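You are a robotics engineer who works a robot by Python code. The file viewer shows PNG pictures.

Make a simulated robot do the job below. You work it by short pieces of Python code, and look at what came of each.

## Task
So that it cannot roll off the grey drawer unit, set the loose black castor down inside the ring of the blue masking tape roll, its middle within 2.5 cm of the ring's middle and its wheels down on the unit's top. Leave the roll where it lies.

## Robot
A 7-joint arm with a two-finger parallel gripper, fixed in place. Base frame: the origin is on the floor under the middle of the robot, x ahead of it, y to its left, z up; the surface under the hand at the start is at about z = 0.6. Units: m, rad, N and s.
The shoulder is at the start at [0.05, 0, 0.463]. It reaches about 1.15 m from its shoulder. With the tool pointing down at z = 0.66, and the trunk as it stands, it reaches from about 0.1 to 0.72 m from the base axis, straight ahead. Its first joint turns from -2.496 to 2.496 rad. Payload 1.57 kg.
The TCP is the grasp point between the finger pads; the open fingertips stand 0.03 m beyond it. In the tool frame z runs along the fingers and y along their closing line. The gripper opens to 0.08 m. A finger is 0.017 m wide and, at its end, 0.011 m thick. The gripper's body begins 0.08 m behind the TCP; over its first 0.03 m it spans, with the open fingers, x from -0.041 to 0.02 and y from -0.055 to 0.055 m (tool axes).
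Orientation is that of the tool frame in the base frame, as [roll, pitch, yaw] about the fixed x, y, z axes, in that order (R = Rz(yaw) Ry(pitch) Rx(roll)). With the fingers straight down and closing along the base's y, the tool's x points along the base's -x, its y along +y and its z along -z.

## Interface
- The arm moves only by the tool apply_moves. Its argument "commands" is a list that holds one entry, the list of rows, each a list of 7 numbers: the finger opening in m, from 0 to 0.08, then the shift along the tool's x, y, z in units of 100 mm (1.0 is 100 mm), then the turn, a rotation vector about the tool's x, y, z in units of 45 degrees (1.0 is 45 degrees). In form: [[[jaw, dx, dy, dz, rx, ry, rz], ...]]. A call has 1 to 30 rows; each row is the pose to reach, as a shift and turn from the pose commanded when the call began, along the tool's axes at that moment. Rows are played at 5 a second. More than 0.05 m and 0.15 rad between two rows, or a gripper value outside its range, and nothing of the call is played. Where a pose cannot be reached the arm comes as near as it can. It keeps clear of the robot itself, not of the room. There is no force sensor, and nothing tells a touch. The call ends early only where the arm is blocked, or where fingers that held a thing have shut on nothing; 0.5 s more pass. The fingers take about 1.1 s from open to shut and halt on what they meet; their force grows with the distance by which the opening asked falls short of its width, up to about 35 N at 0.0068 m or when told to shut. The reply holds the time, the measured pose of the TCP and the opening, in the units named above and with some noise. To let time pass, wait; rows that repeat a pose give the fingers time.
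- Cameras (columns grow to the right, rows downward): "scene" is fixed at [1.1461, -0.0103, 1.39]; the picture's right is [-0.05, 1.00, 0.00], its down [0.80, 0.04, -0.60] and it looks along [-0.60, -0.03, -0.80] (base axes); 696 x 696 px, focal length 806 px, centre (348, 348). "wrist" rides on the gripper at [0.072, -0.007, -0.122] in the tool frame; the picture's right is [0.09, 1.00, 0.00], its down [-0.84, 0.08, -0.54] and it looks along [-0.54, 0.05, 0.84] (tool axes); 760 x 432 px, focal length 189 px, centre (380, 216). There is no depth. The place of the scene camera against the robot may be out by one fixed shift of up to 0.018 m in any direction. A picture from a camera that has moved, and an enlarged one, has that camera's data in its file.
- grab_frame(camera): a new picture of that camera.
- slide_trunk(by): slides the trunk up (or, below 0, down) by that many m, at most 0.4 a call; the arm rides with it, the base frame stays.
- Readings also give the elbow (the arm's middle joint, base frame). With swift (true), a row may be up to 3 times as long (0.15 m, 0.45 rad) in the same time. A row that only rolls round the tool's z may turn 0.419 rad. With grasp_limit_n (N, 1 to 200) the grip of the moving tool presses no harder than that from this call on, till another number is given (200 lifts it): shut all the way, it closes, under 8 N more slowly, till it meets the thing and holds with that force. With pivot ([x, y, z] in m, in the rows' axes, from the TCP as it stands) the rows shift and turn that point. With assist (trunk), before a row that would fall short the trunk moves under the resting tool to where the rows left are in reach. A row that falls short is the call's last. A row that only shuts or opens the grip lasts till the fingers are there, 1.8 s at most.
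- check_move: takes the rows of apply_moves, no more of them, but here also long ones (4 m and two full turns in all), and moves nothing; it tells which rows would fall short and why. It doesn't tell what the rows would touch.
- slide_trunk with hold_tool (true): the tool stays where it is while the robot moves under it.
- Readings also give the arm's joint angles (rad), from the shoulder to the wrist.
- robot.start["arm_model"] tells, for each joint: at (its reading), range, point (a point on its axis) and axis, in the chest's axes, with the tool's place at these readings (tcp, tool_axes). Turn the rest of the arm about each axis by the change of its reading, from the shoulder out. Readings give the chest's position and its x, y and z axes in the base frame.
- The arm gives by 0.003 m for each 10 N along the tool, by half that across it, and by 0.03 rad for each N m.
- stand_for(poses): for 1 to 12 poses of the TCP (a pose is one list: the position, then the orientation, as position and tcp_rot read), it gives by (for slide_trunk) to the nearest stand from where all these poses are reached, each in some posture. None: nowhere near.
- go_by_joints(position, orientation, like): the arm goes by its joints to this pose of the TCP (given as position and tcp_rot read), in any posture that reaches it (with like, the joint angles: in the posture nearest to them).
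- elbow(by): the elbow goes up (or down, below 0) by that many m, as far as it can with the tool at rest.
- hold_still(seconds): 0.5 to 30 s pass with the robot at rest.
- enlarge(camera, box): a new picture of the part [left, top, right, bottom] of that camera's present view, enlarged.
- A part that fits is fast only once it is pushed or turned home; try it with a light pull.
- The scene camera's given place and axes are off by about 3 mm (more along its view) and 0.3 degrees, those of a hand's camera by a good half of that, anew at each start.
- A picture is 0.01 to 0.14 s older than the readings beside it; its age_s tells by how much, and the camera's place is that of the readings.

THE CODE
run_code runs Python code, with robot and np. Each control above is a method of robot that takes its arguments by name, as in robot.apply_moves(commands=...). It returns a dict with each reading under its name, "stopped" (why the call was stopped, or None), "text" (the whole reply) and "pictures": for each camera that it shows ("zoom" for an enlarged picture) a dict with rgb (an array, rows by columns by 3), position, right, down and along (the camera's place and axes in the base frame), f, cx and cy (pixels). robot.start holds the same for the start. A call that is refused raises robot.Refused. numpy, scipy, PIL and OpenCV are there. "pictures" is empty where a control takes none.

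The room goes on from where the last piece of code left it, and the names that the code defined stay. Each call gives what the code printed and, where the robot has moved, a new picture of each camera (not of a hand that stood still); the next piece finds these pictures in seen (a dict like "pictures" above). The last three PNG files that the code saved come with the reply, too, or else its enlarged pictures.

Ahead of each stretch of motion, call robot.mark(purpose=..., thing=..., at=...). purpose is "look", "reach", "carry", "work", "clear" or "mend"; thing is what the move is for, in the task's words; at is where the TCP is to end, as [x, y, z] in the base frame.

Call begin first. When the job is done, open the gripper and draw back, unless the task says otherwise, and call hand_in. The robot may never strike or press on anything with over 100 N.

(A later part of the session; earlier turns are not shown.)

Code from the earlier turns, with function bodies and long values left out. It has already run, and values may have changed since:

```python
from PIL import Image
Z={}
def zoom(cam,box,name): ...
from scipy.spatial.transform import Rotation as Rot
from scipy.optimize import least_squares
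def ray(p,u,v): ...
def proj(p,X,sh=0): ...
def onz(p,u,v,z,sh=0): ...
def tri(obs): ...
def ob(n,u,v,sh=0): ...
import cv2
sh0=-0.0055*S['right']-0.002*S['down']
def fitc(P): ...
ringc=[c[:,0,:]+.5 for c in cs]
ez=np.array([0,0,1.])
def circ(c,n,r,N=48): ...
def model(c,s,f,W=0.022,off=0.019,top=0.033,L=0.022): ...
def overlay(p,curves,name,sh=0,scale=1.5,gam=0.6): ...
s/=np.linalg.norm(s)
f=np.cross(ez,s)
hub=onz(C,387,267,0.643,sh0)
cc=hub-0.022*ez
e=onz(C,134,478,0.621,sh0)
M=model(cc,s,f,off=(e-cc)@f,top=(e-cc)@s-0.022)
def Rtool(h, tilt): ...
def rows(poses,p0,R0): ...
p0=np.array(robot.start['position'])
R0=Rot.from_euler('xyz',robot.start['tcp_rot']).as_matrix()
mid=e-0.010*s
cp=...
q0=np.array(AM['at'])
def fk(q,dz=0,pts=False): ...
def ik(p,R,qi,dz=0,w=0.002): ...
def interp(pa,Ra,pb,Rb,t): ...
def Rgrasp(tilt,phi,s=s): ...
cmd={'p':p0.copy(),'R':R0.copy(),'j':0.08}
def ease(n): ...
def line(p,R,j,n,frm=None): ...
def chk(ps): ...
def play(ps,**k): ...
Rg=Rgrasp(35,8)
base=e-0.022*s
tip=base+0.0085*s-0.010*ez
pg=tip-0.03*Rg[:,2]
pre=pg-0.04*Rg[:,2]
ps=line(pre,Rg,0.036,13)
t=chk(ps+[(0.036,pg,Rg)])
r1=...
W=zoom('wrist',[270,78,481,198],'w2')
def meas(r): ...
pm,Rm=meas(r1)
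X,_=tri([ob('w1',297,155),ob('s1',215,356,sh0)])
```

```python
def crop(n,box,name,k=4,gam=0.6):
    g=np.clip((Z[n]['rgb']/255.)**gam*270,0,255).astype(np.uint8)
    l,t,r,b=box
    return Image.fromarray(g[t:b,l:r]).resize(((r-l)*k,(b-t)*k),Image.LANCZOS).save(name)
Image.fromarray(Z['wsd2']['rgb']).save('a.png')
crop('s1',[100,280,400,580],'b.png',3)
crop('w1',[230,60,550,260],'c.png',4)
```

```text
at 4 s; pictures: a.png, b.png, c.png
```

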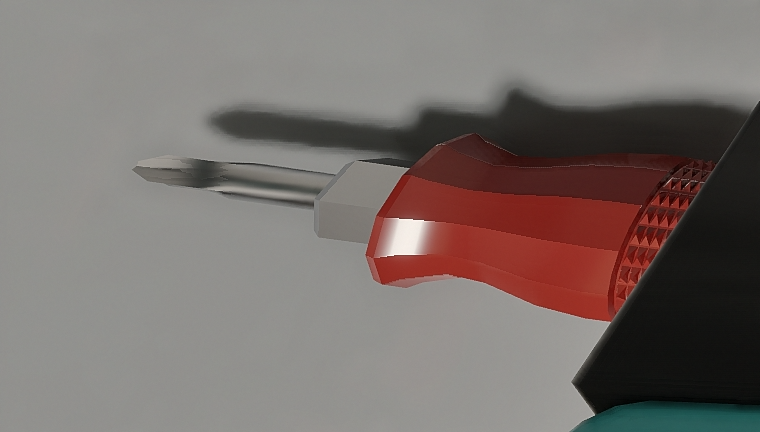

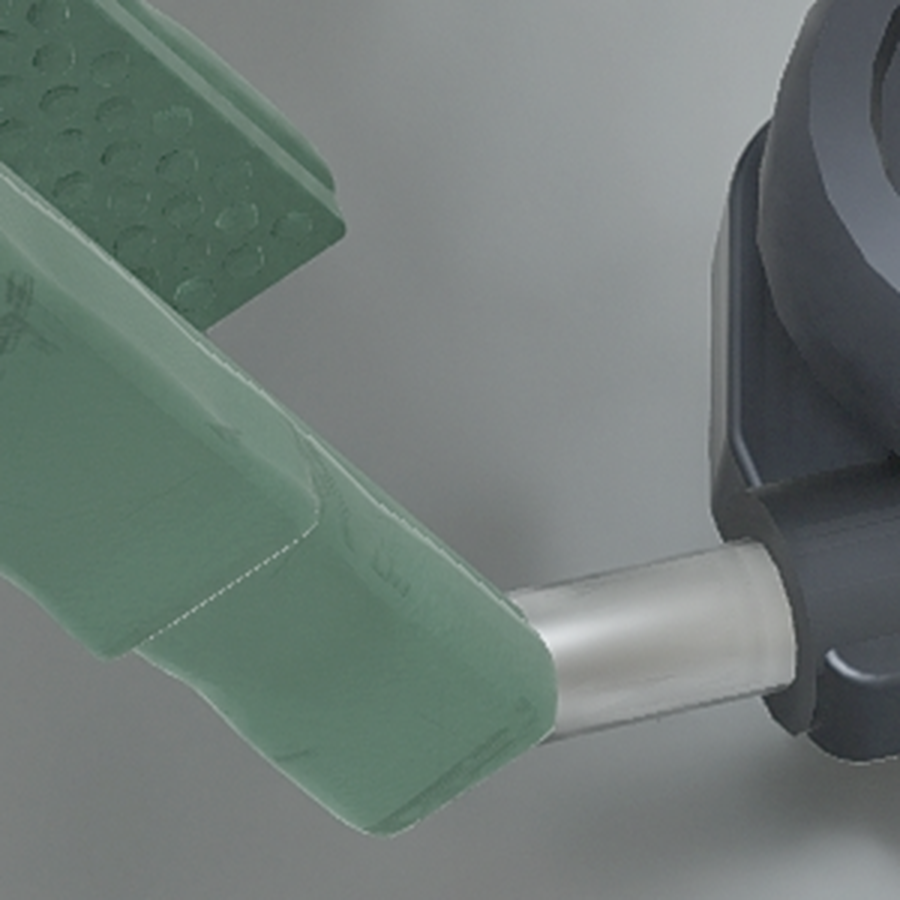

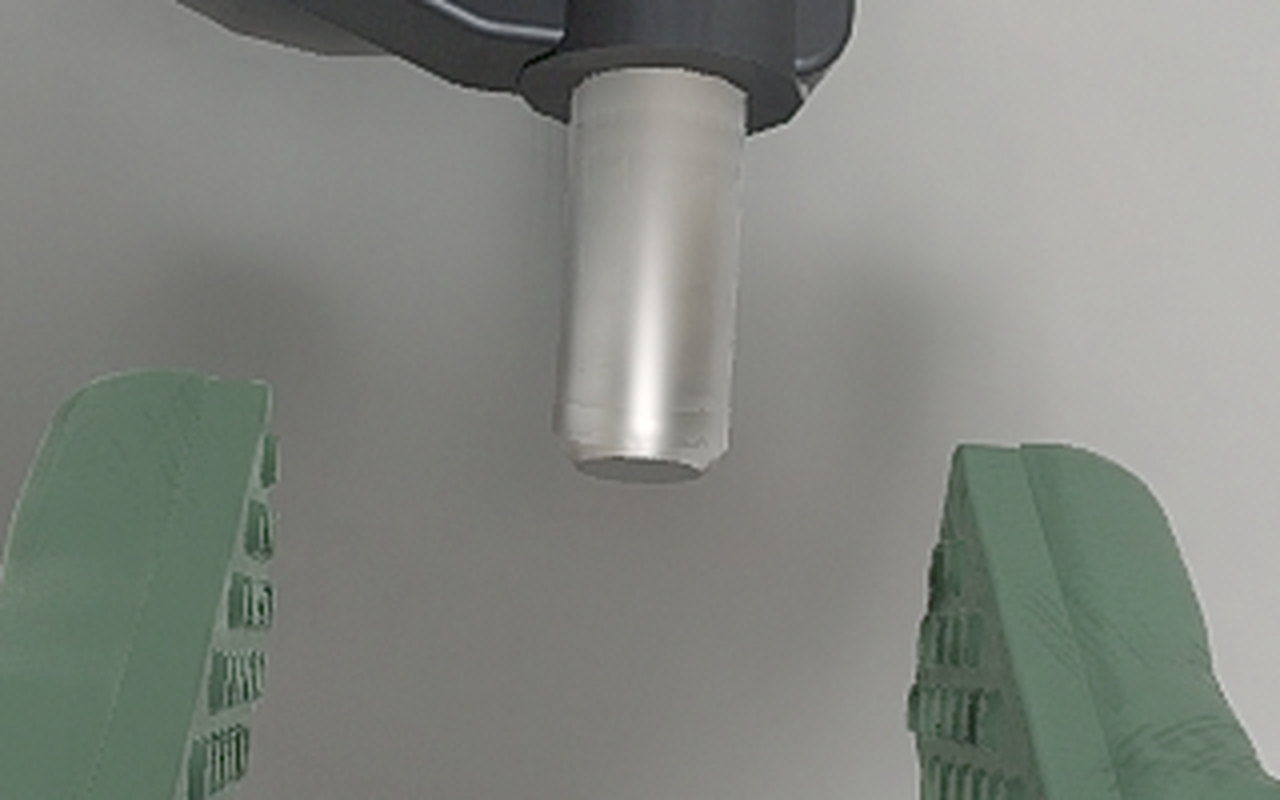

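```python
POSE={0:(p0,R0,0.0803),1:(pm,Rm,0.0349)}
WP={'wcastor':0,'wsd':0,'w1':1,'w2':1,'wsd2':1}
OBS=[('sdtip','sd',311,126),('sdtip','wsd',253,38),('sdtip','wsd2',134,168),
('end','castor',134,478),('end','wcastor',239,291),('end','w1',390,177.5),
('base','castor',245,453.5),('base','w1',395,82.5),
('hub','castor',387,267),('hub','w2',360,127.5)]
FO=[(0,1,1,'wcastor',275,72),(0,-1,1,'wcastor',256,152),(1,1,-1,'w1',297.5,155.5),(1,1,1,'w1',469.5,171.3),
(0,-1,-1,'fing',146,531.5),(0,-1,1,'fing',534,547.5),(1,1,-1,'s1',216,357)]
names=['sdtip','end','base','hub']
X0={'sdtip':[0.4717,-0.08,0.608],'end':e,'base':base,'hub':hub}
def unpack(x):
    n=len(POSE)
    return dict(ss=x[0:3],sr=x[3:6],ws=x[6:9],wr=x[9:12],fg=x[12:15],dp=x[15:15+6*n].reshape(n,6),P=dict(zip(names,x[15+6*n:].reshape(-1,3))))
def tpose(k,U):
    p,R,o=POSE[k];d=U['dp'][k] if k<len(U['dp']) else np.zeros(6)
    return p+d[:3],Rot.from_rotvec(d[3:]).as_matrix()@R
def cam(n,U):
    p=dict(Z[n])
    if n in WP:
        k=WP[n];pa,Ra,_=POSE[k];pb,Rb=tpose(k,U)
        p['position']=pb+Rb@(Ra.T@(p['position']-pa)+U['ws']);Q=Rb@Rot.from_rotvec(U['wr']).as_matrix()@Ra.T
    else:
        p['position']=p['position']+U['ss'];Q=Rot.from_rotvec(U['sr']).as_matrix()
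    for a in('right','down','along'):p[a]=Q@p[a]
    return p
def res(x):
    U=unpack(x);r=[]
    for nm,n,u,v in OBS: r+=list((proj(cam(n,U),U['P'][nm])-[u,v])/1.2)
    for k,sx,sy,n,u,v in FO:
        p,R=tpose(k,U);g=U['fg']
        r+=list((proj(cam(n,U),p+R@[sx*(0.008+g[0]),sy*(POSE[k][2]/2+0.0008+g[1]),0.03+g[2]])-[u,v])/1.5)
    return np.r_[r,U['ss']/0.01,U['sr']/0.004,U['ws']/0.0018,U['wr']/0.003,U['fg']/0.0007,(U['dp']/np.r_[[0.0004]*3,[0.0015]*3]).ravel()]
def solve():
    x=np.r_[np.zeros(15+6*len(POSE)),np.ravel([X0[n] for n in names])]
    o=least_squares(res,x,x_scale=0.001);U=unpack(o.x)
    sd=unpack(np.sqrt(np.diag(np.linalg.inv(o.jac.T@o.jac))))
    print(U,'\nsd',sd['P'],sd['ss'],'\nres',o.fun[:2*(len(OBS)+len(FO))].round(1));return U
U=solve()
P=U['P'];d=P['end']-P['base'];print(d,np.linalg.norm(d),d/np.linalg.norm(d))
Sc=cam('ring',U)
for z in(0.620,0.624,0.628):
    c0,r0,_=fitc(np.array([onz(Sc,u,v,z) for u,v in ringc[0]]));print(z,c0,r0)
print((P['end']-P['hub'])@s,(P['end']-P['hub'])@f)
```

```text
{'ss': array([ 0.0012, -0.0081,  0.0055]), 'sr': array([0.0054, 0.0001, 0.0023]), 'ws': array([-0.003 ,  0.0001, -0.0003]), 'wr': array([ 0.0015, -0.0009, -0.0017]), 'fg': array([ 0.0002,  0.    , -0.0003]), 'dp': array([[-0.0002,  0.0002,  0.0002, -0.0005,  0.0003,  0.0004],
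       [ 0.0002, -0.0002, -0.0002, -0.0001, -0.0003, -0.0003]]), 'P': {'sdtip': array([ 0.4746, -0.0798,  0.6127]), 'end': array([0.6382, 0.0843, 0.6232]), 'base': array([0.6309, 0.1062, 0.6227]), 'hub': array([0.6029, 0.1309, 0.6465])}} 
sd {'sdtip': array([0.0007, 0.0007, 0.001 ]), 'end': array([0.0004, 0.0005, 0.0009]), 'base': array([0.0005, 0.0005, 0.001 ]), 'hub': array([0.0005, 0.0006, 0.001 ])} [0.0033 0.003  0.0036] 
res [ 0.4  0.  -0.7 -0.   0.1 -0.1 -0.7  0.1 -0.1 -0.1  0.4 -0.9  1.5 -0.6
 -0.3  2.  -0.1  0.1 -0.  -0.2  0.9 -0.3  0.1 -0.2  0.3  0.2 -0.9 -0.2
 -0.7 -0.3 -0.5  0.4 -0.4  0.4]
[ 0.0073 -0.0219  0.0005] 0.023126520280027266 [ 0.3155 -0.9487  0.0208]
0.62 [ 0.8017 -0.091 ] 0.03839737157628445
0.624 [ 0.8035 -0.0906] 0.03819932089741616
0.628 [ 0.8052 -0.0902] 0.03800127021852459
0.05482731628961194 0.020353050050414975
at 4 s; pictures: none, as the robot has not moved
```

```python
Wc=cam('w1',U);Cc=cam('castor',U)
def dr(p,a,b,z=0.623):
    d=onz(p,*a,z)-onz(p,*b,z);return d/np.linalg.norm(d)
print(dr(Wc,(230+556/4,60+430/4),(230+570/4,60+95/4)),dr(Wc,(230+729/4,60+445/4),(230+747/4,60+100/4)))
print(dr(cam('w2',U),(907/2,565/2),(918/2,340/2),0.628))
print(dr(Cc,(100+470/2.5,150+893/2.5),(100+855/2.5,150+806/2.5),0.618))
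s=np.array([0.298,-0.9546,0]);s/=np.linalg.norm(s);f=np.cross(ez,s)
e=P['end'].copy();e[2]=0.623
cc=P['hub'].copy();cc[2]=0.623
OFF=(e-cc)@f;TOP=(e-cc)@s-0.023;print(OFF,TOP)
def model(c,s,f,W=0.0237,off=OFF,top=TOP,L=0.023):
    n=np.cross(s,f);out=[]
    for sg in(-1,1):
        out+=[circ(c+sg*W*n,n,0.019),circ(c+sg*(W-0.004)*n,n,0.025),circ(c+sg*(W-0.0145)*n,n,0.025),circ(c+sg*W*n,n,0.005)]
    b=c+off*f+top*s
    out+=[circ(b,s,0.0055),circ(b,s,0.009),circ(b+(L-.002)*s,s,0.0055),circ(b+L*s,s,0.004)]
    return out
M=model(cc,s,f)
Rg=Rgrasp(35,8,s)
base=e-0.023*s
dn=Rot.from_rotvec(s*np.radians(8)).as_matrix()@(-ez)
tip=base+0.0085*s+0.0105*dn
pg=tip-0.03*Rg[:,2]
def fingers(p,R,o):
    out=[]
    for sy in(-1,1):
        for y in(o/2,o/2+0.011):
            out.append(np.array([p+R@[x,sy*y,z] for x,z in[(-.0085,0),(-.0085,.03),(.0085,.03),(.0085,0)]]))
    return out
F=fingers(pg,Rg,0.035);print('lowest',np.vstack(F)[:,2].min(),'gap to hood',((np.vstack(F)-base)@s).min(),pg)
overlay(Cc,M+fingers(pg,Rg,0.011),'a.png');overlay(cam('w2',U),M,'b.png',scale=2)
```

```text
[ 0.3242 -0.946   0.    ] [ 0.3123 -0.95    0.    ]
[ 0.3141 -0.9494  0.    ]
[ 0.3046 -0.9525 -0.    ]
0.01977954564909806 0.0320368134232996
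lowest 0.6038077992466929 gap to hood 0.0015372076235435825 [0.6371 0.0811 0.6369]
at 4 s; pictures: a.png, b.png
```

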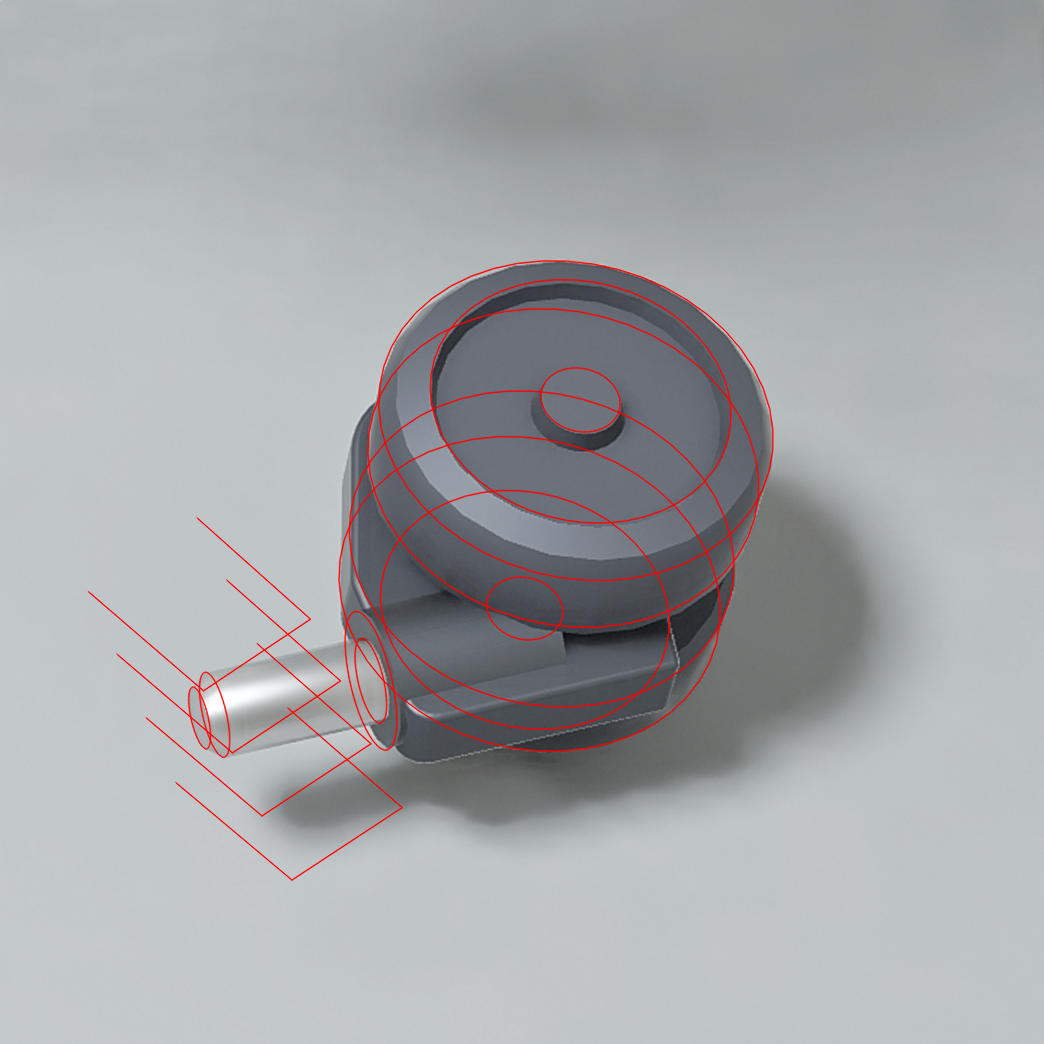

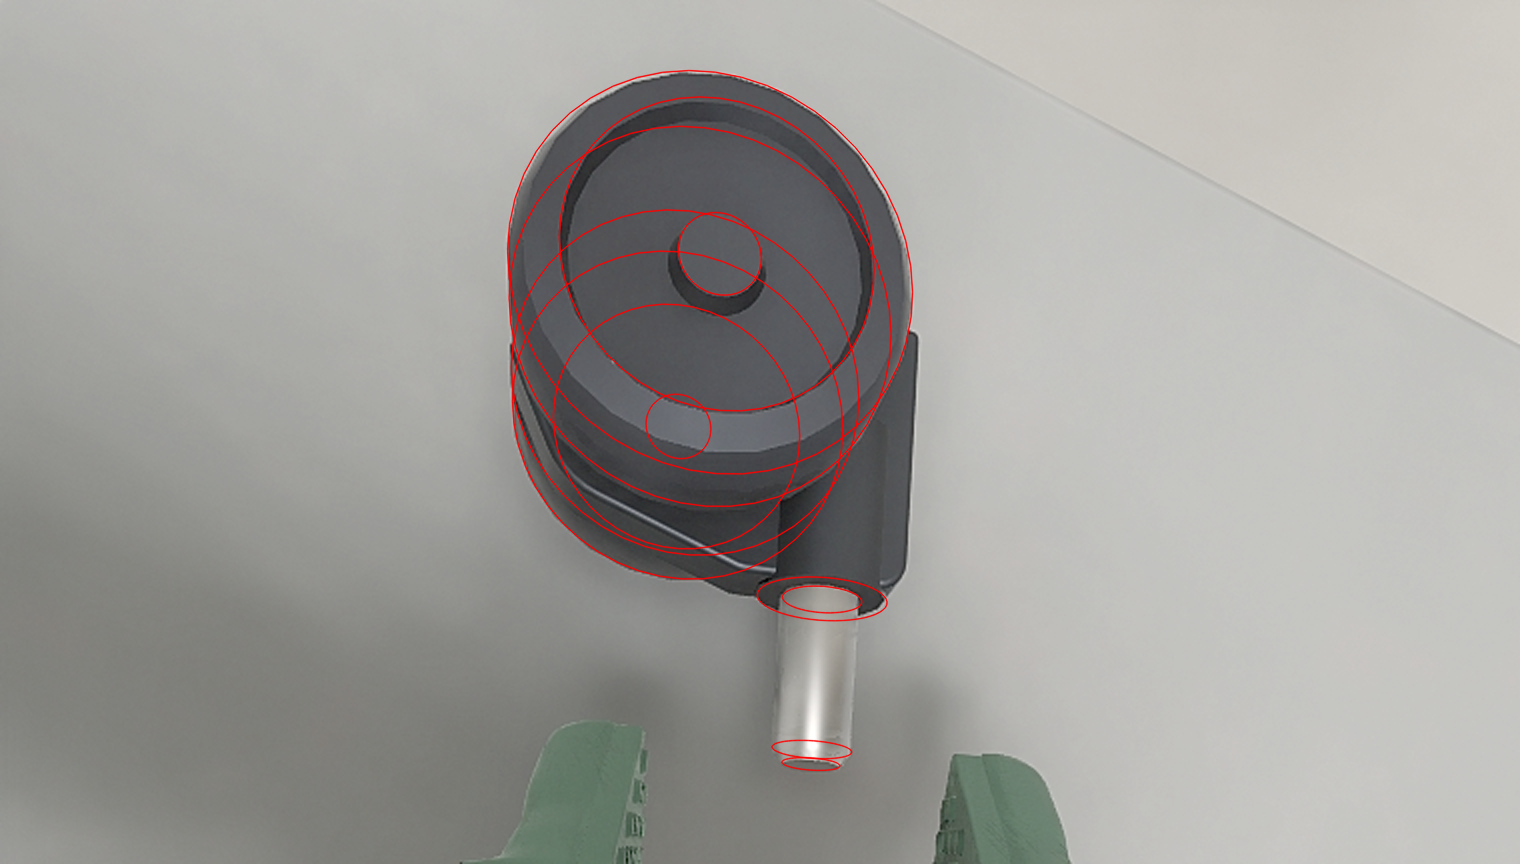

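```python
s=np.array([0.312,-0.950,0]);s/=np.linalg.norm(s);f=np.cross(ez,s)
OFF=(e-cc)@f;TOP=(e-cc)@s-0.023
Rg=Rgrasp(35,8,s);base=e-0.023*s
dn=Rot.from_rotvec(s*np.radians(8)).as_matrix()@(-ez)
tip=base+0.0088*s+0.010*dn
pg=tip-0.03*Rg[:,2]+[0.0005,0,0]
robot.mark(purpose='reach',thing='black castor',at=[float(x) for x in pg])
r2=play(line(pg,Rg,0.036,5)+[(0.0,pg,Rg)])
zoom('wrist',[270,88,481,208],'w3');zoom('scene',[410,310,540,440],'s3')
POSE2=(*meas(r2),r2['gripper_width'])
```

```text
time: 6.3
position: [0.6387, 0.081, 0.6366]
tcp_rot: [2.97, -0.605, 1.986]
gripper_width: 0.0098
joint angles: [-0.054, 0.229, 0.161, 0.243, 0.358, 0.543, 1.063]
elbow: [0.4259, -0.0722, 0.9199]
joints allow a turn about the tool's z of: [1.92, -4.014]
trunk travel left (down, up): [-0.183, 0.027]
chest position: [0.0011, 0.0011, 0.5468]
chest axes: [[1.0, 0.0, -0.0024], [0.0, 1.0, -0.0007], [0.0024, 0.0007, 1.0]] 
stopped None 
err [ 0.001   0.0002 -0.0008] [ 0.0014 -0.0009 -0.0002]
at 6 s; pictures: scene, wrist, 023_zoom.png, 024_zoom.png
```

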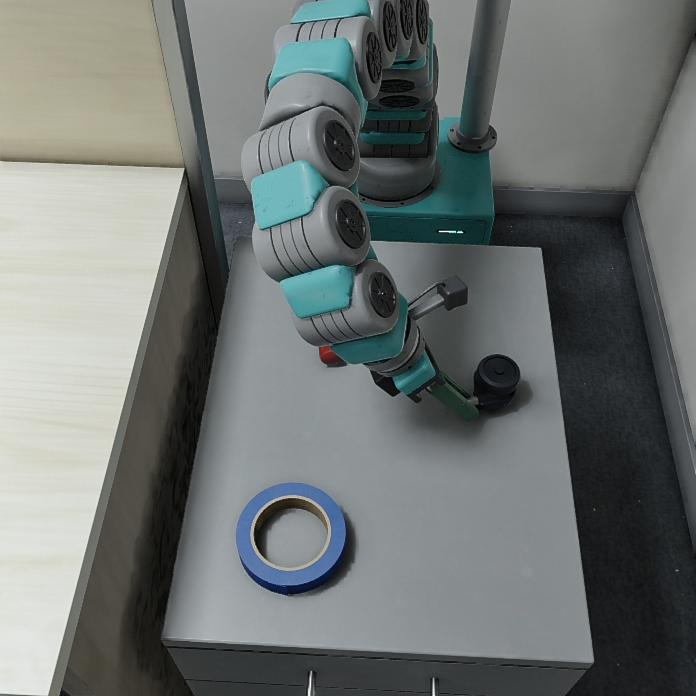

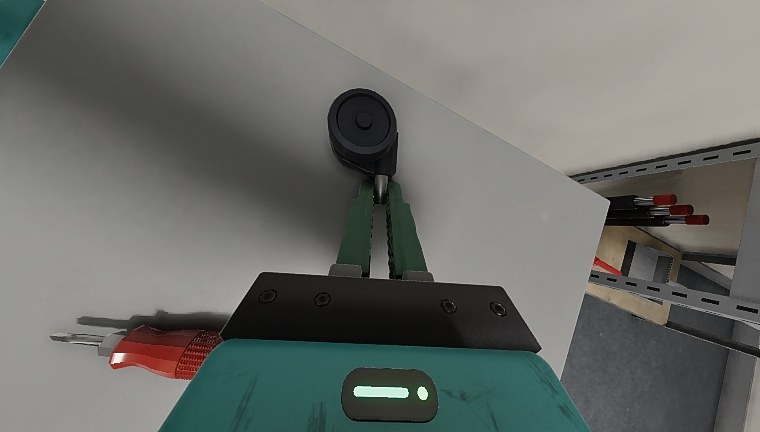

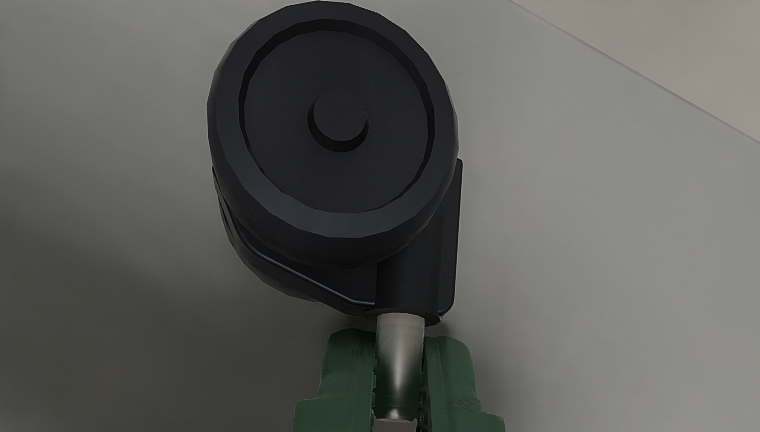

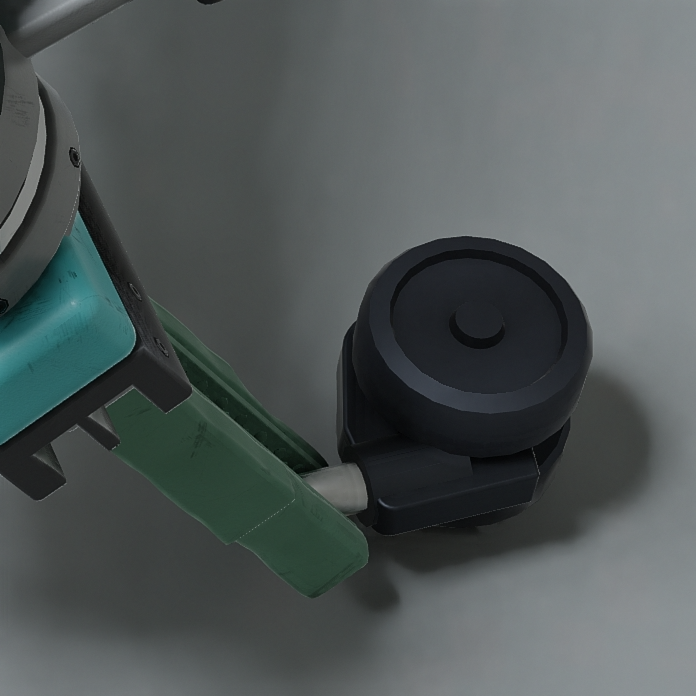

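```python
p2,R2,_=POSE2
cT=R2.T@(cc-p2);sT=R2.T@s;fT=R2.T@f
h=np.array([0.995,-0.1,0]);h/=np.linalg.norm(h)
Rp=Rtool(h,np.radians(55))
print('stem',Rp@sT,'f',Rp@fT)
ringC=np.array([0.8038,-0.0905])
ca=cmd['p']+cmd['R']@cT;cb=np.r_[ringC,0.662]
def ss(t): t=np.clip(t,0,1);return 3*t*t-2*t**3
N=24;ps=[]
for i in range(1,N+1):
    t=i/N;u=ss((t-0.08)/0.92)
    c=ca+(cb-ca)*u
    c[2]=ca[2]+(0.682-ca[2])*ss(t/0.36)-(0.682-cb[2])*ss((t-0.6)/0.4)
    R=interp(ca,Rg,cb,Rp,u)[1]
    ps.append((0.0,c-R@cT,R))
st=[(np.linalg.norm(b[1]-a[1]),Rot.from_matrix(a[2].T@b[2]).magnitude()) for a,b in zip(ps,ps[1:])]
print(np.max(st,0),'camera low',min((p+R@[0.1,0,-0.11])[2] for _,p,R in ps))
pp=np.r_[ringC,0.625]-Rp@cT
t=chk(ps+[(0,pp,Rp)]);print(t,pp)
if 'would fall short' not in t and np.max(st,0)[1]<0.15:
    robot.mark(purpose='carry',thing='black castor',at=[float(x) for x in pp])
    r3=play(ps)
    zoom('wrist',[270,88,481,208],'w4');zoom('scene',[212,440,382,610],'s4');zoom('wrist',[180,0,550,210],'w4b')
```

```text
stem [-0.001   0.0005  1.    ] f [ 0.2387  0.9711 -0.0002]
[0.0166 0.1226] camera low 0.7017698327715952
every row is in reach [ 0.7949 -0.0693  0.6836]
time: 11.5
position: [0.7952, -0.0683, 0.7208]
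tcp_rot: [-3.139, 0.957, 3.045]
gripper_width: 0.0098
joint angles: [0.079, 0.148, 0.012, 0.37, -0.07, 0.086, 0.052]
elbow: [0.3681, -0.0331, 0.9605]
joints allow a turn about the tool's z of: [3.491, -3.665]
trunk travel left (down, up): [-0.183, 0.027]
chest position: [0.001, 0.0011, 0.5468]
chest axes: [[1.0, 0.0, -0.0021], [0.0, 1.0, -0.0007], [0.0021, 0.0007, 1.0]] 
stopped None 
err [0.0003 0.001  0.0002] [-0.0012  0.0031  0.0015]
at 11 s; pictures: scene, wrist, 028_zoom.png, 029_zoom.png, 030_zoom.png
```

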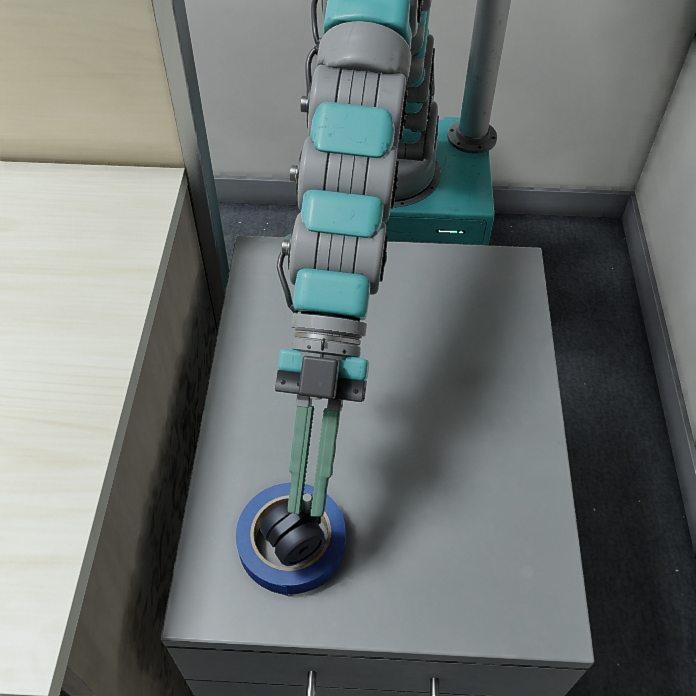

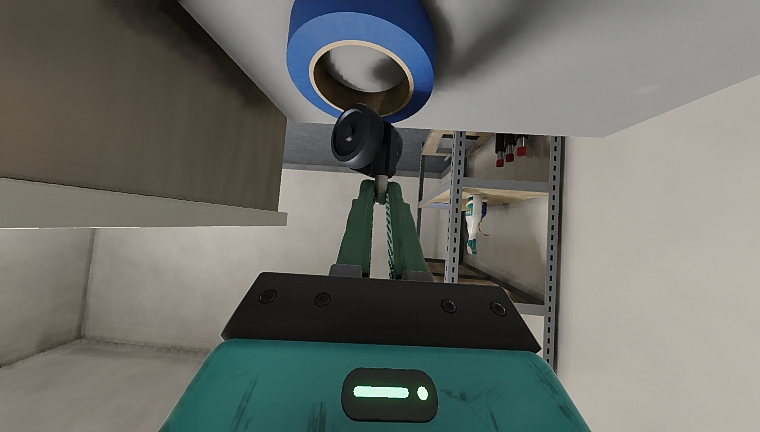

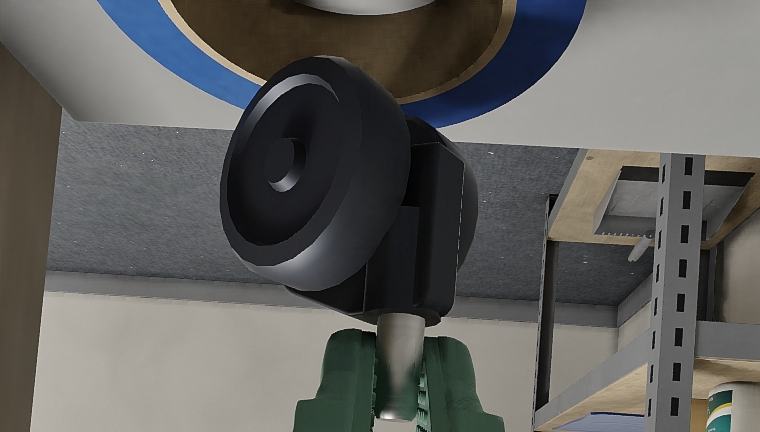

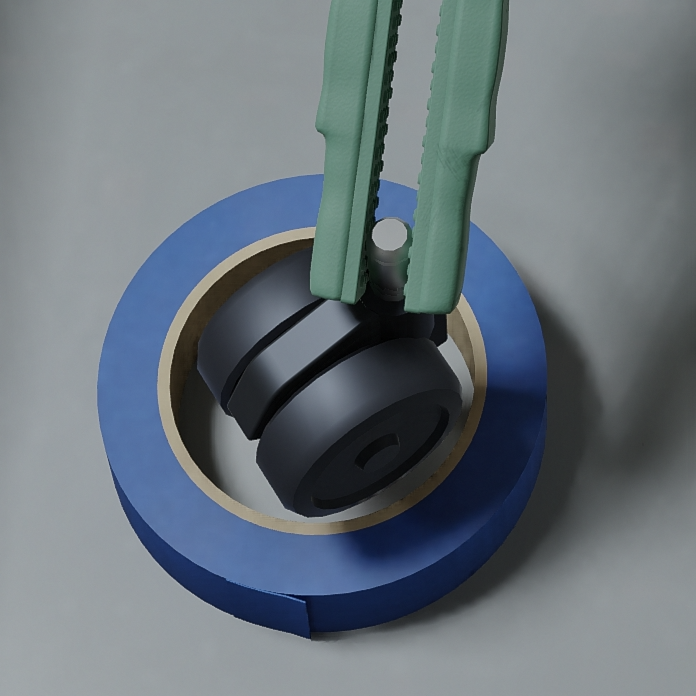

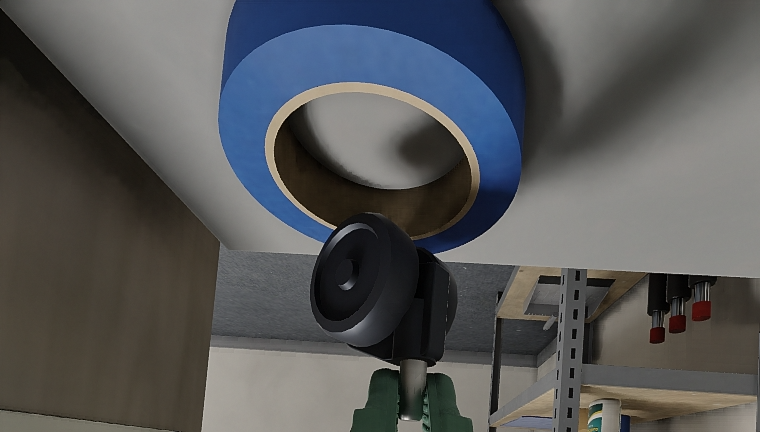

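```python
p3,R3=meas(r3)
POSE[2]=(p3,R3,0.0098);WP.update(w4=2,w4b=2)
FO+=[(2,-1,-1,'s4',358,303.5),(2,-1,1,'s4',405,310)]
# ring's cardboard edge in the wrist view
im=Z['w4b']['rgb'].astype(int)
mb=((im[...,2]-im[...,0])>12).astype(np.uint8)
mc=((im[...,0]-im[...,2])>12)&(im[...,0]>70)
edge=cv2.dilate(mb,np.ones((3,3)))&cv2.dilate(mc.astype(np.uint8),np.ones((3,3)))
vv,uu=np.nonzero(edge);k=(uu>255)&(uu<490)&(vv<238)&~((uu>330)&(uu<430)&(vv>200))
rw=np.c_[uu[k],vv[k]]+.5;print(len(rw))
U=solve()
for z in(0.620,0.622,0.624,0.626,0.628):
    print(z,fitc(np.array([onz(cam('w4b',U),u,v,z) for u,v in rw[::4]])),fitc(np.array([onz(cam('ring',U),u,v,z) for u,v in ringc[1][::8]])))
eT=R2.T@(e-p2)
def cast(x):
    Q=Rot.from_rotvec(x[3:6]).as_matrix()
    s_=Q@R3@sT;f_=Rot.from_rotvec(s_*x[6]).as_matrix()@Q@R3@fT
    e_=p3+R3@eT+x[:3]
    return e_-(0.023+TOP)*s_-OFF*f_,s_,f_,e_
w4=cam('w4',U);s4=cam('s4',U)
def rr(x):
    c,s_,f_,e_=cast(x);n=np.cross(s_,f_)
    return np.r_[proj(w4,c+0.0237*n)-[279,160],proj(s4,c-0.0237*n)-[381,464],proj(s4,e_)-[389,235],proj(w4,e_-0.023*s_)-[401,318],x[:3]/0.002,x[3:6]/0.03]
o=least_squares(rr,np.r_[np.zeros(6),0.9],x_scale=0.01);print(o.x,o.fun)
c4,s4_,f4,e4=cast(o.x);print(c4,s4_,f4,np.cross(s4_,f4),e4)
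M=model(c4,s4_,f4,off=OFF,top=TOP)
RM=[circ(np.r_[ringC,z],ez,r) for z,r in((0.6245,0.0382),(0.6245,0.056),(0.5995,0.0382))]
overlay(s4,M+RM,'a.png');overlay(w4,M,'b.png',scale=2);overlay(cam('w4b',U),RM,'c.png',scale=2)
```

```text
811
{'ss': array([-0.0004, -0.0088,  0.0052]), 'sr': array([ 0.0055, -0.001 ,  0.0012]), 'ws': array([-0.0031,  0.0001,  0.0001]), 'wr': array([ 0.0015, -0.001 , -0.0014]), 'fg': array([ 0.0002, -0.0001, -0.0004]), 'dp': array([[-0.0001,  0.0002,  0.0001, -0.0005,  0.0003,  0.0004],
       [ 0.0001, -0.0002, -0.0001, -0.0002, -0.0003, -0.0003],
       [ 0.    ,  0.0001, -0.    ,  0.    ,  0.    ,  0.    ]]), 'P': {'sdtip': array([ 0.4748, -0.0795,  0.6129]), 'end': array([0.6381, 0.0841, 0.6233]), 'base': array([0.6308, 0.1061, 0.6228]), 'hub': array([0.6029, 0.1307, 0.6465])}} 
sd {'sdtip': array([0.0007, 0.0006, 0.001 ]), 'end': array([0.0004, 0.0004, 0.0008]), 'base': array([0.0004, 0.0005, 0.001 ]), 'hub': array([0.0005, 0.0006, 0.001 ])} [0.002  0.0023 0.003 ] 
res [ 0.3  0.1 -0.6  0.   0.  -0.1 -0.6  0.1 -0.1 -0.2  0.4 -0.9  1.5 -0.6
 -0.3  2.1 -0.1  0.1 -0.  -0.2  0.8 -0.3  0.  -0.1  0.6  0.2 -1.1 -0.2
 -0.4 -0.2 -0.7  0.3 -0.3  0.5 -0.8 -0.2  0.7  0.1]
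0.62 (array([ 0.8138, -0.0931]), np.float64(0.04362572180327873), np.float64(0.00026693912395819327)) (array([ 0.8011, -0.0911]), np.float64(0.04103092683227344), np.float64(5.74166651504494e-05))
0.622 (array([ 0.8111, -0.0926]), np.float64(0.04287087349308015), np.float64(0.0002623203225190805)) (array([ 0.802 , -0.0909]), np.float64(0.04092506801025608), np.float64(5.726853151062008e-05))
0.624 (array([ 0.8083, -0.092 ]), np.float64(0.0421160251828674), np.float64(0.0002577015210799643)) (array([ 0.8029, -0.0907]), np.float64(0.040819209188248544), np.float64(5.7120397870790895e-05))
0.626 (array([ 0.8056, -0.0915]), np.float64(0.041361176872670706), np.float64(0.0002530827196408451)) (array([ 0.8038, -0.0905]), np.float64(0.04071335036621884), np.float64(5.6972264230964904e-05))
0.628 (array([ 0.8029, -0.091 ]), np.float64(0.04060632856246272), np.float64(0.0002484639182017288)) (array([ 0.8047, -0.0904]), np.float64(0.04060749154419247), np.float64(5.682413059113713e-05))
[ 0.0019  0.0007  0.0014 -0.0108 -0.0182  0.0001  0.8986] [ 0.1328  0.3371 -0.1429 -0.2955 -0.5781  0.0211  0.5859 -0.5003  0.9504
  0.3517  0.6972 -0.3593 -0.6059  0.0018]
[ 0.8229 -0.086   0.6639] [-0.0161  0.0124  0.9998] [-0.6122  0.7905 -0.0197] [-0.7906 -0.6124 -0.0051] [ 0.8104 -0.0703  0.7189]
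at 11 s; pictures: a.png, b.png, c.png
```

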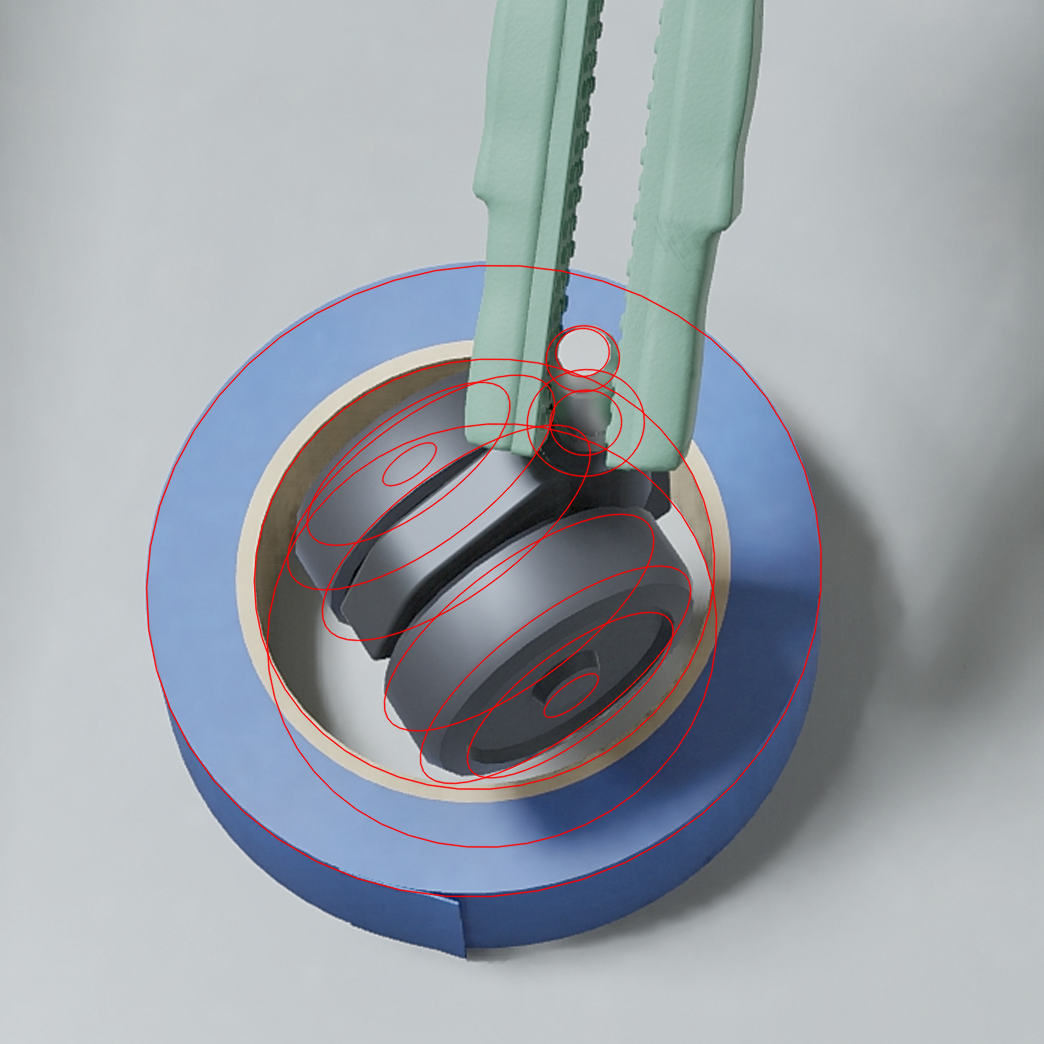

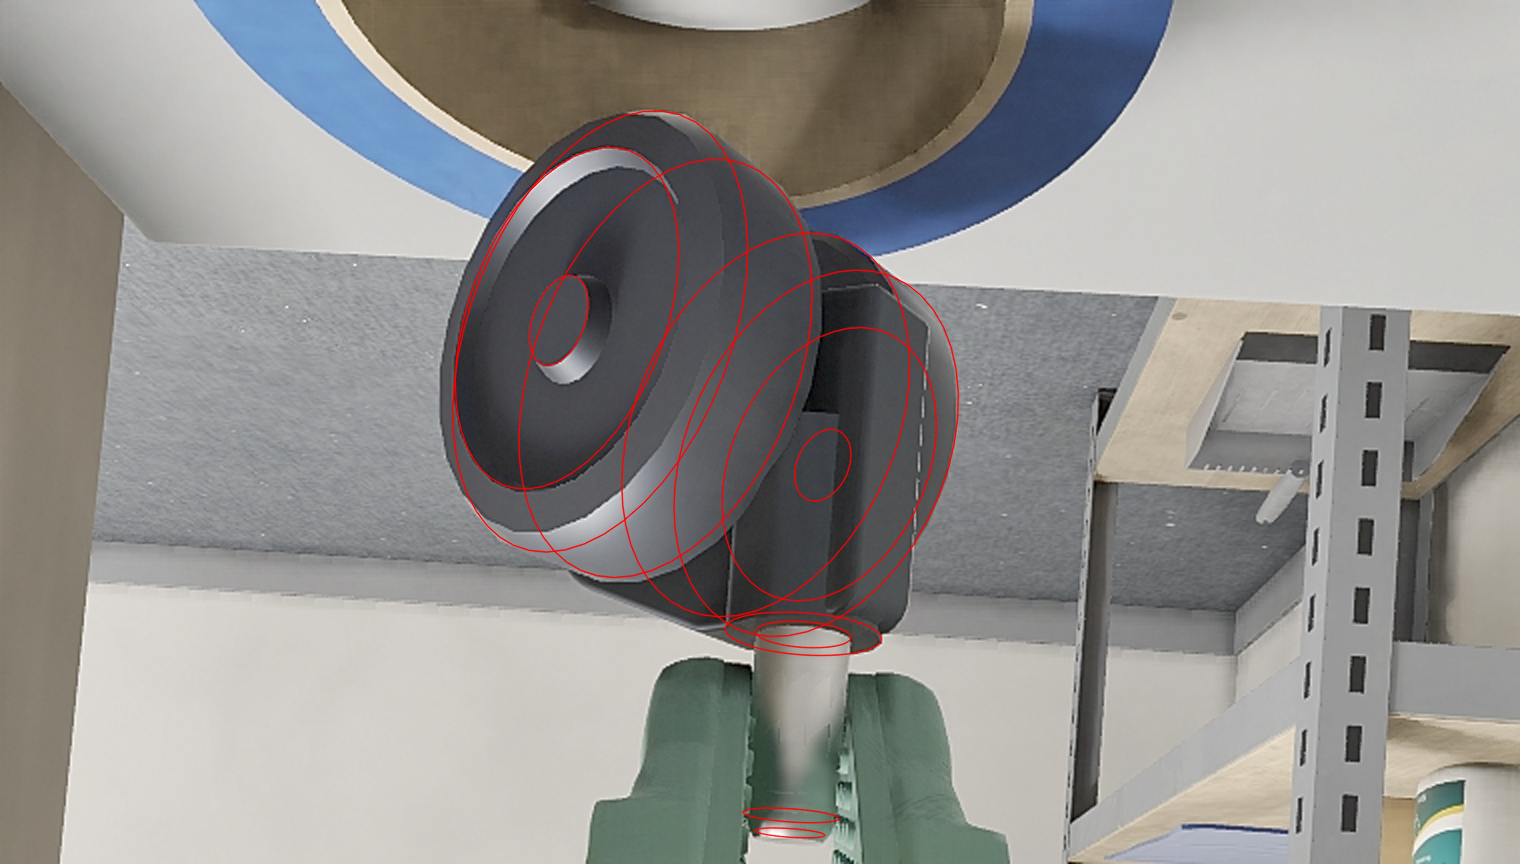

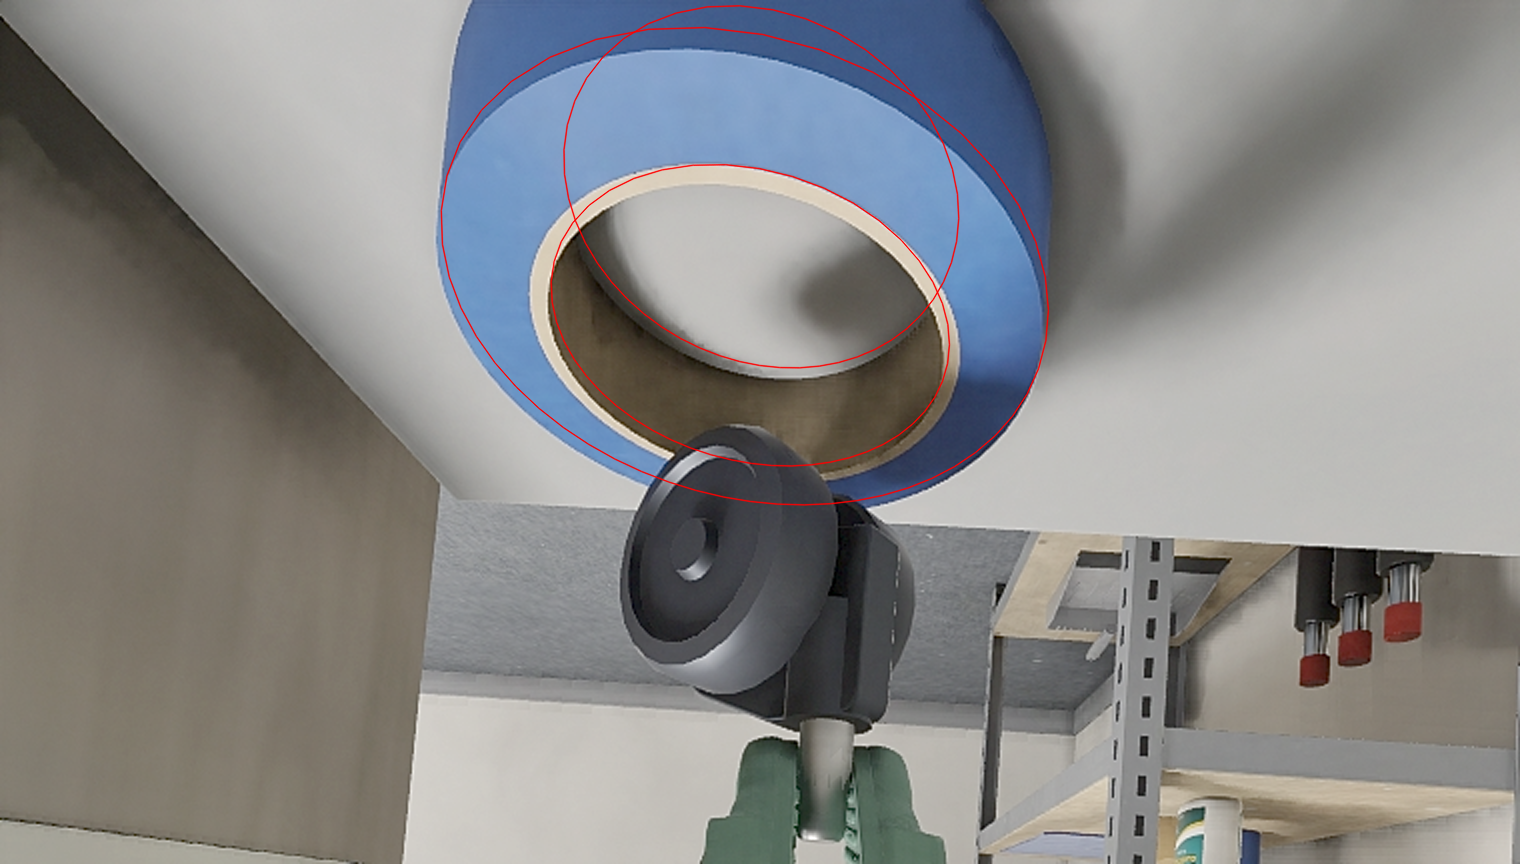

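```python
ringC=np.array([0.8042,-0.0908])
for z in(0.599,0.6,0.601,0.602,0.603,0.604):
    print(z,np.linalg.norm(onz(cam('ring',U),355,201,z)[:2]-ringC),np.linalg.norm(onz(cam('w4b',U),395,189.7,z)[:2]-ringC))
goal=np.r_[ringC+0.0025*f4[:2],0.627]
d=goal-c4;pa=cmd['p'].copy();pp=pa+d
N=8;ps=[]
for i in range(1,N+1):
    t=i/N
    ps.append((0.0,pa+np.r_[d[:2]*ss(t/0.8),(d[2]+0.014)*ss(t)**1.6],Rp))
robot.mark(purpose='carry',thing='black castor',at=[float(x) for x in pp])
r4=play(ps)
zoom('wrist',[270,88,481,208],'w5');zoom('scene',[212,440,382,610],'s5');zoom('wrist',[180,0,550,210],'w5b')
```

```text
0.599 0.039407811311355075 0.042583484196391776
0.6 0.03892559160374877 0.04119326719174208
0.601 0.03844349674563943 0.03980472879558252
0.602 0.0379615314936296 0.0384180510175
0.603 0.03747970084767683 0.03703344286466363
0.604 0.03699801006676645 0.03565114547628315
time: 13.3
position: [0.7743, -0.0726, 0.6985]
tcp_rot: [-3.141, 0.957, 3.044]
gripper_width: 0.0098
joint angles: [0.089, 0.134, 0.014, 0.407, -0.073, 0.051, 0.049]
elbow: [0.3537, -0.0343, 0.9568]
joints allow a turn about the tool's z of: [3.84, -3.84]
trunk travel left (down, up): [-0.183, 0.027]
chest position: [0.0009, 0.0011, 0.5468]
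chest axes: [[1.0, 0.0, -0.0021], [0.0, 1.0, -0.0007], [0.0021, 0.0007, 1.0]] 
stopped None 
err [-0.0004 -0.0005  0.0009] [-0.      0.003   0.0021]
at 13 s; pictures: scene, wrist, 033_zoom.png, 034_zoom.png, 035_zoom.png
```

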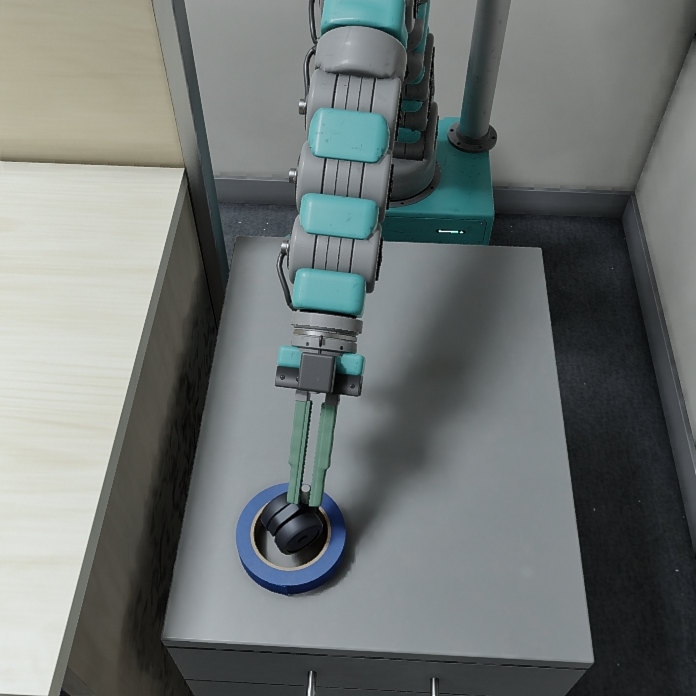

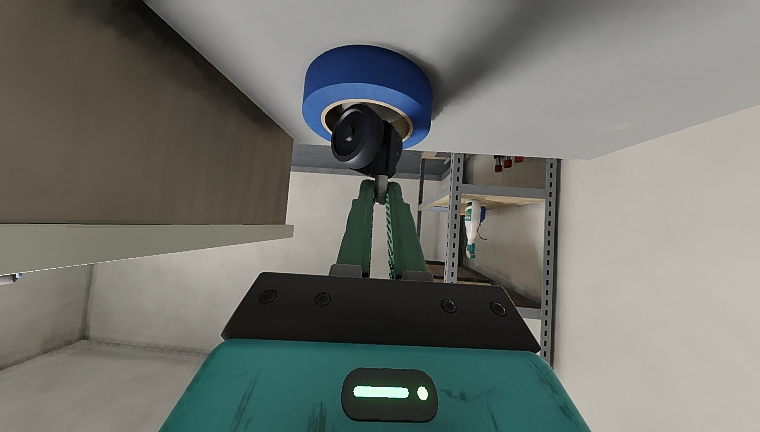

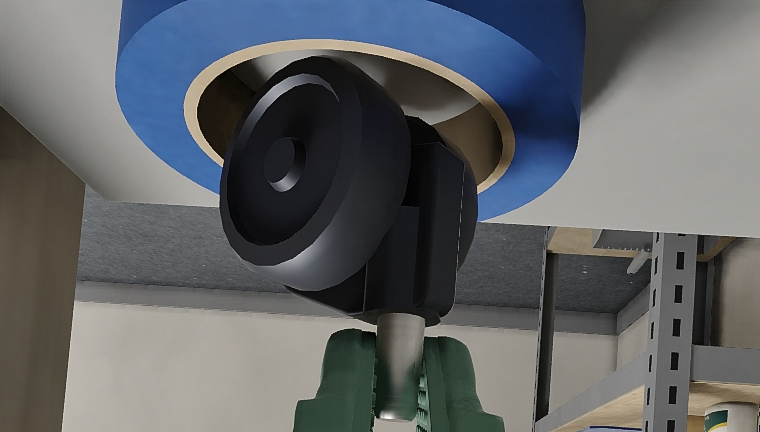

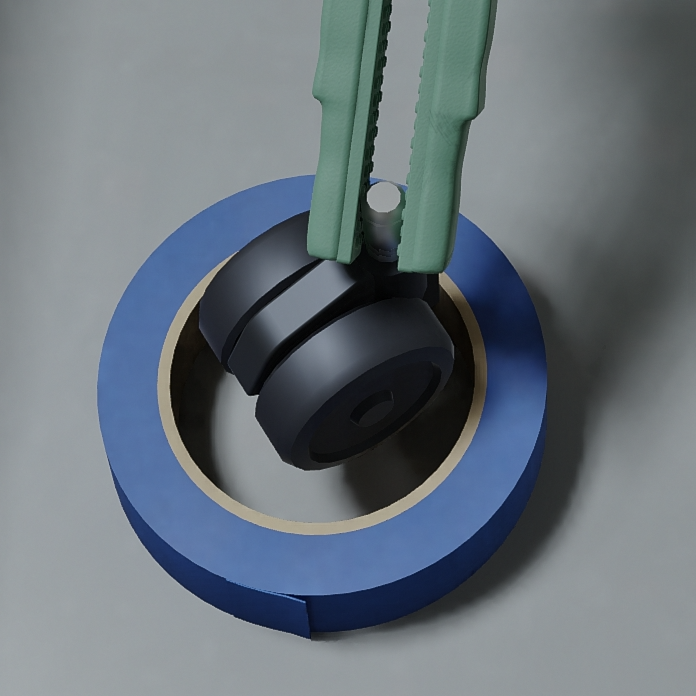

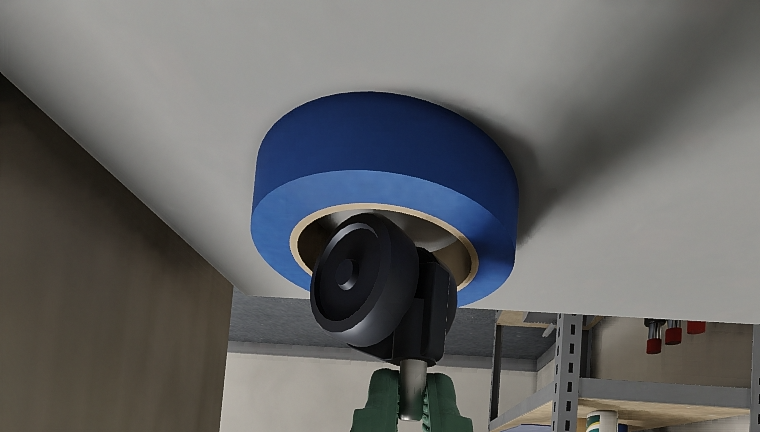

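```python
p4,R4=meas(r4);POSE[3]=(p4,R4,0.0098);WP.update(w5=3,w5b=3)
c5=p4+R4@R3.T@(c4-p3);print(c5,goal)
im=Z['w5']['rgb'].astype(int)
mb=((im[...,2]-im[...,0])>20).astype(np.uint8)
mc=((im[...,0]-im[...,2])>12)&(im[...,0]>70)
edge=cv2.dilate(mb,np.ones((3,3)))&cv2.dilate(mc.astype(np.uint8),np.ones((3,3)))
vv,uu=np.nonzero(edge);k=(uu>170)&(uu<530)&(vv<195)
rw5=np.c_[uu[k],vv[k]]+.5
for z in(0.625,0.626,0.627,0.628):
    print(z,fitc(np.array([onz(cam('w5',U),u,v,z) for u,v in rw5[::4]])))
for z in(0.6,0.601,0.602,0.603):
    print(z,np.linalg.norm(onz(cam('w5b',U),370,91.5,z)[:2]-ringC),np.linalg.norm(onz(cam('w5b',U),360,170.5,0.627)[:2]-ringC))
M=model(c5,s4_,f4,off=OFF,top=TOP)
RM=[circ(np.r_[ringC,z],ez,r) for z,r in((0.627,0.038),(0.627,0.0558),(0.602,0.0558))]
overlay(cam('s5',U),M+RM,'a.png');overlay(cam('w5b',U),M+RM,'c.png',scale=2)
```

```text
[ 0.802  -0.0902  0.6416] [ 0.8027 -0.0888  0.627 ]
0.625 (array([ 0.806 , -0.0913]), np.float64(0.04141485201699998), np.float64(0.00017987450432919937))
0.626 (array([ 0.8041, -0.0911]), np.float64(0.0409383556059223), np.float64(0.0001778049676392697))
0.627 (array([ 0.8021, -0.0908]), np.float64(0.040461859194846655), np.float64(0.00017573543094933448))
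0.628 (array([ 0.8001, -0.0905]), np.float64(0.039985362783767506), np.float64(0.00017366589425940566))
0.6 0.0549242755029969 0.05732817946961967
0.601 0.05593812128205577 0.05732817946961967
0.602 0.05695310312341653 0.05732817946961967
0.603 0.05796916135317753 0.05732817946961967
at 13 s; pictures: a.png, c.png
```

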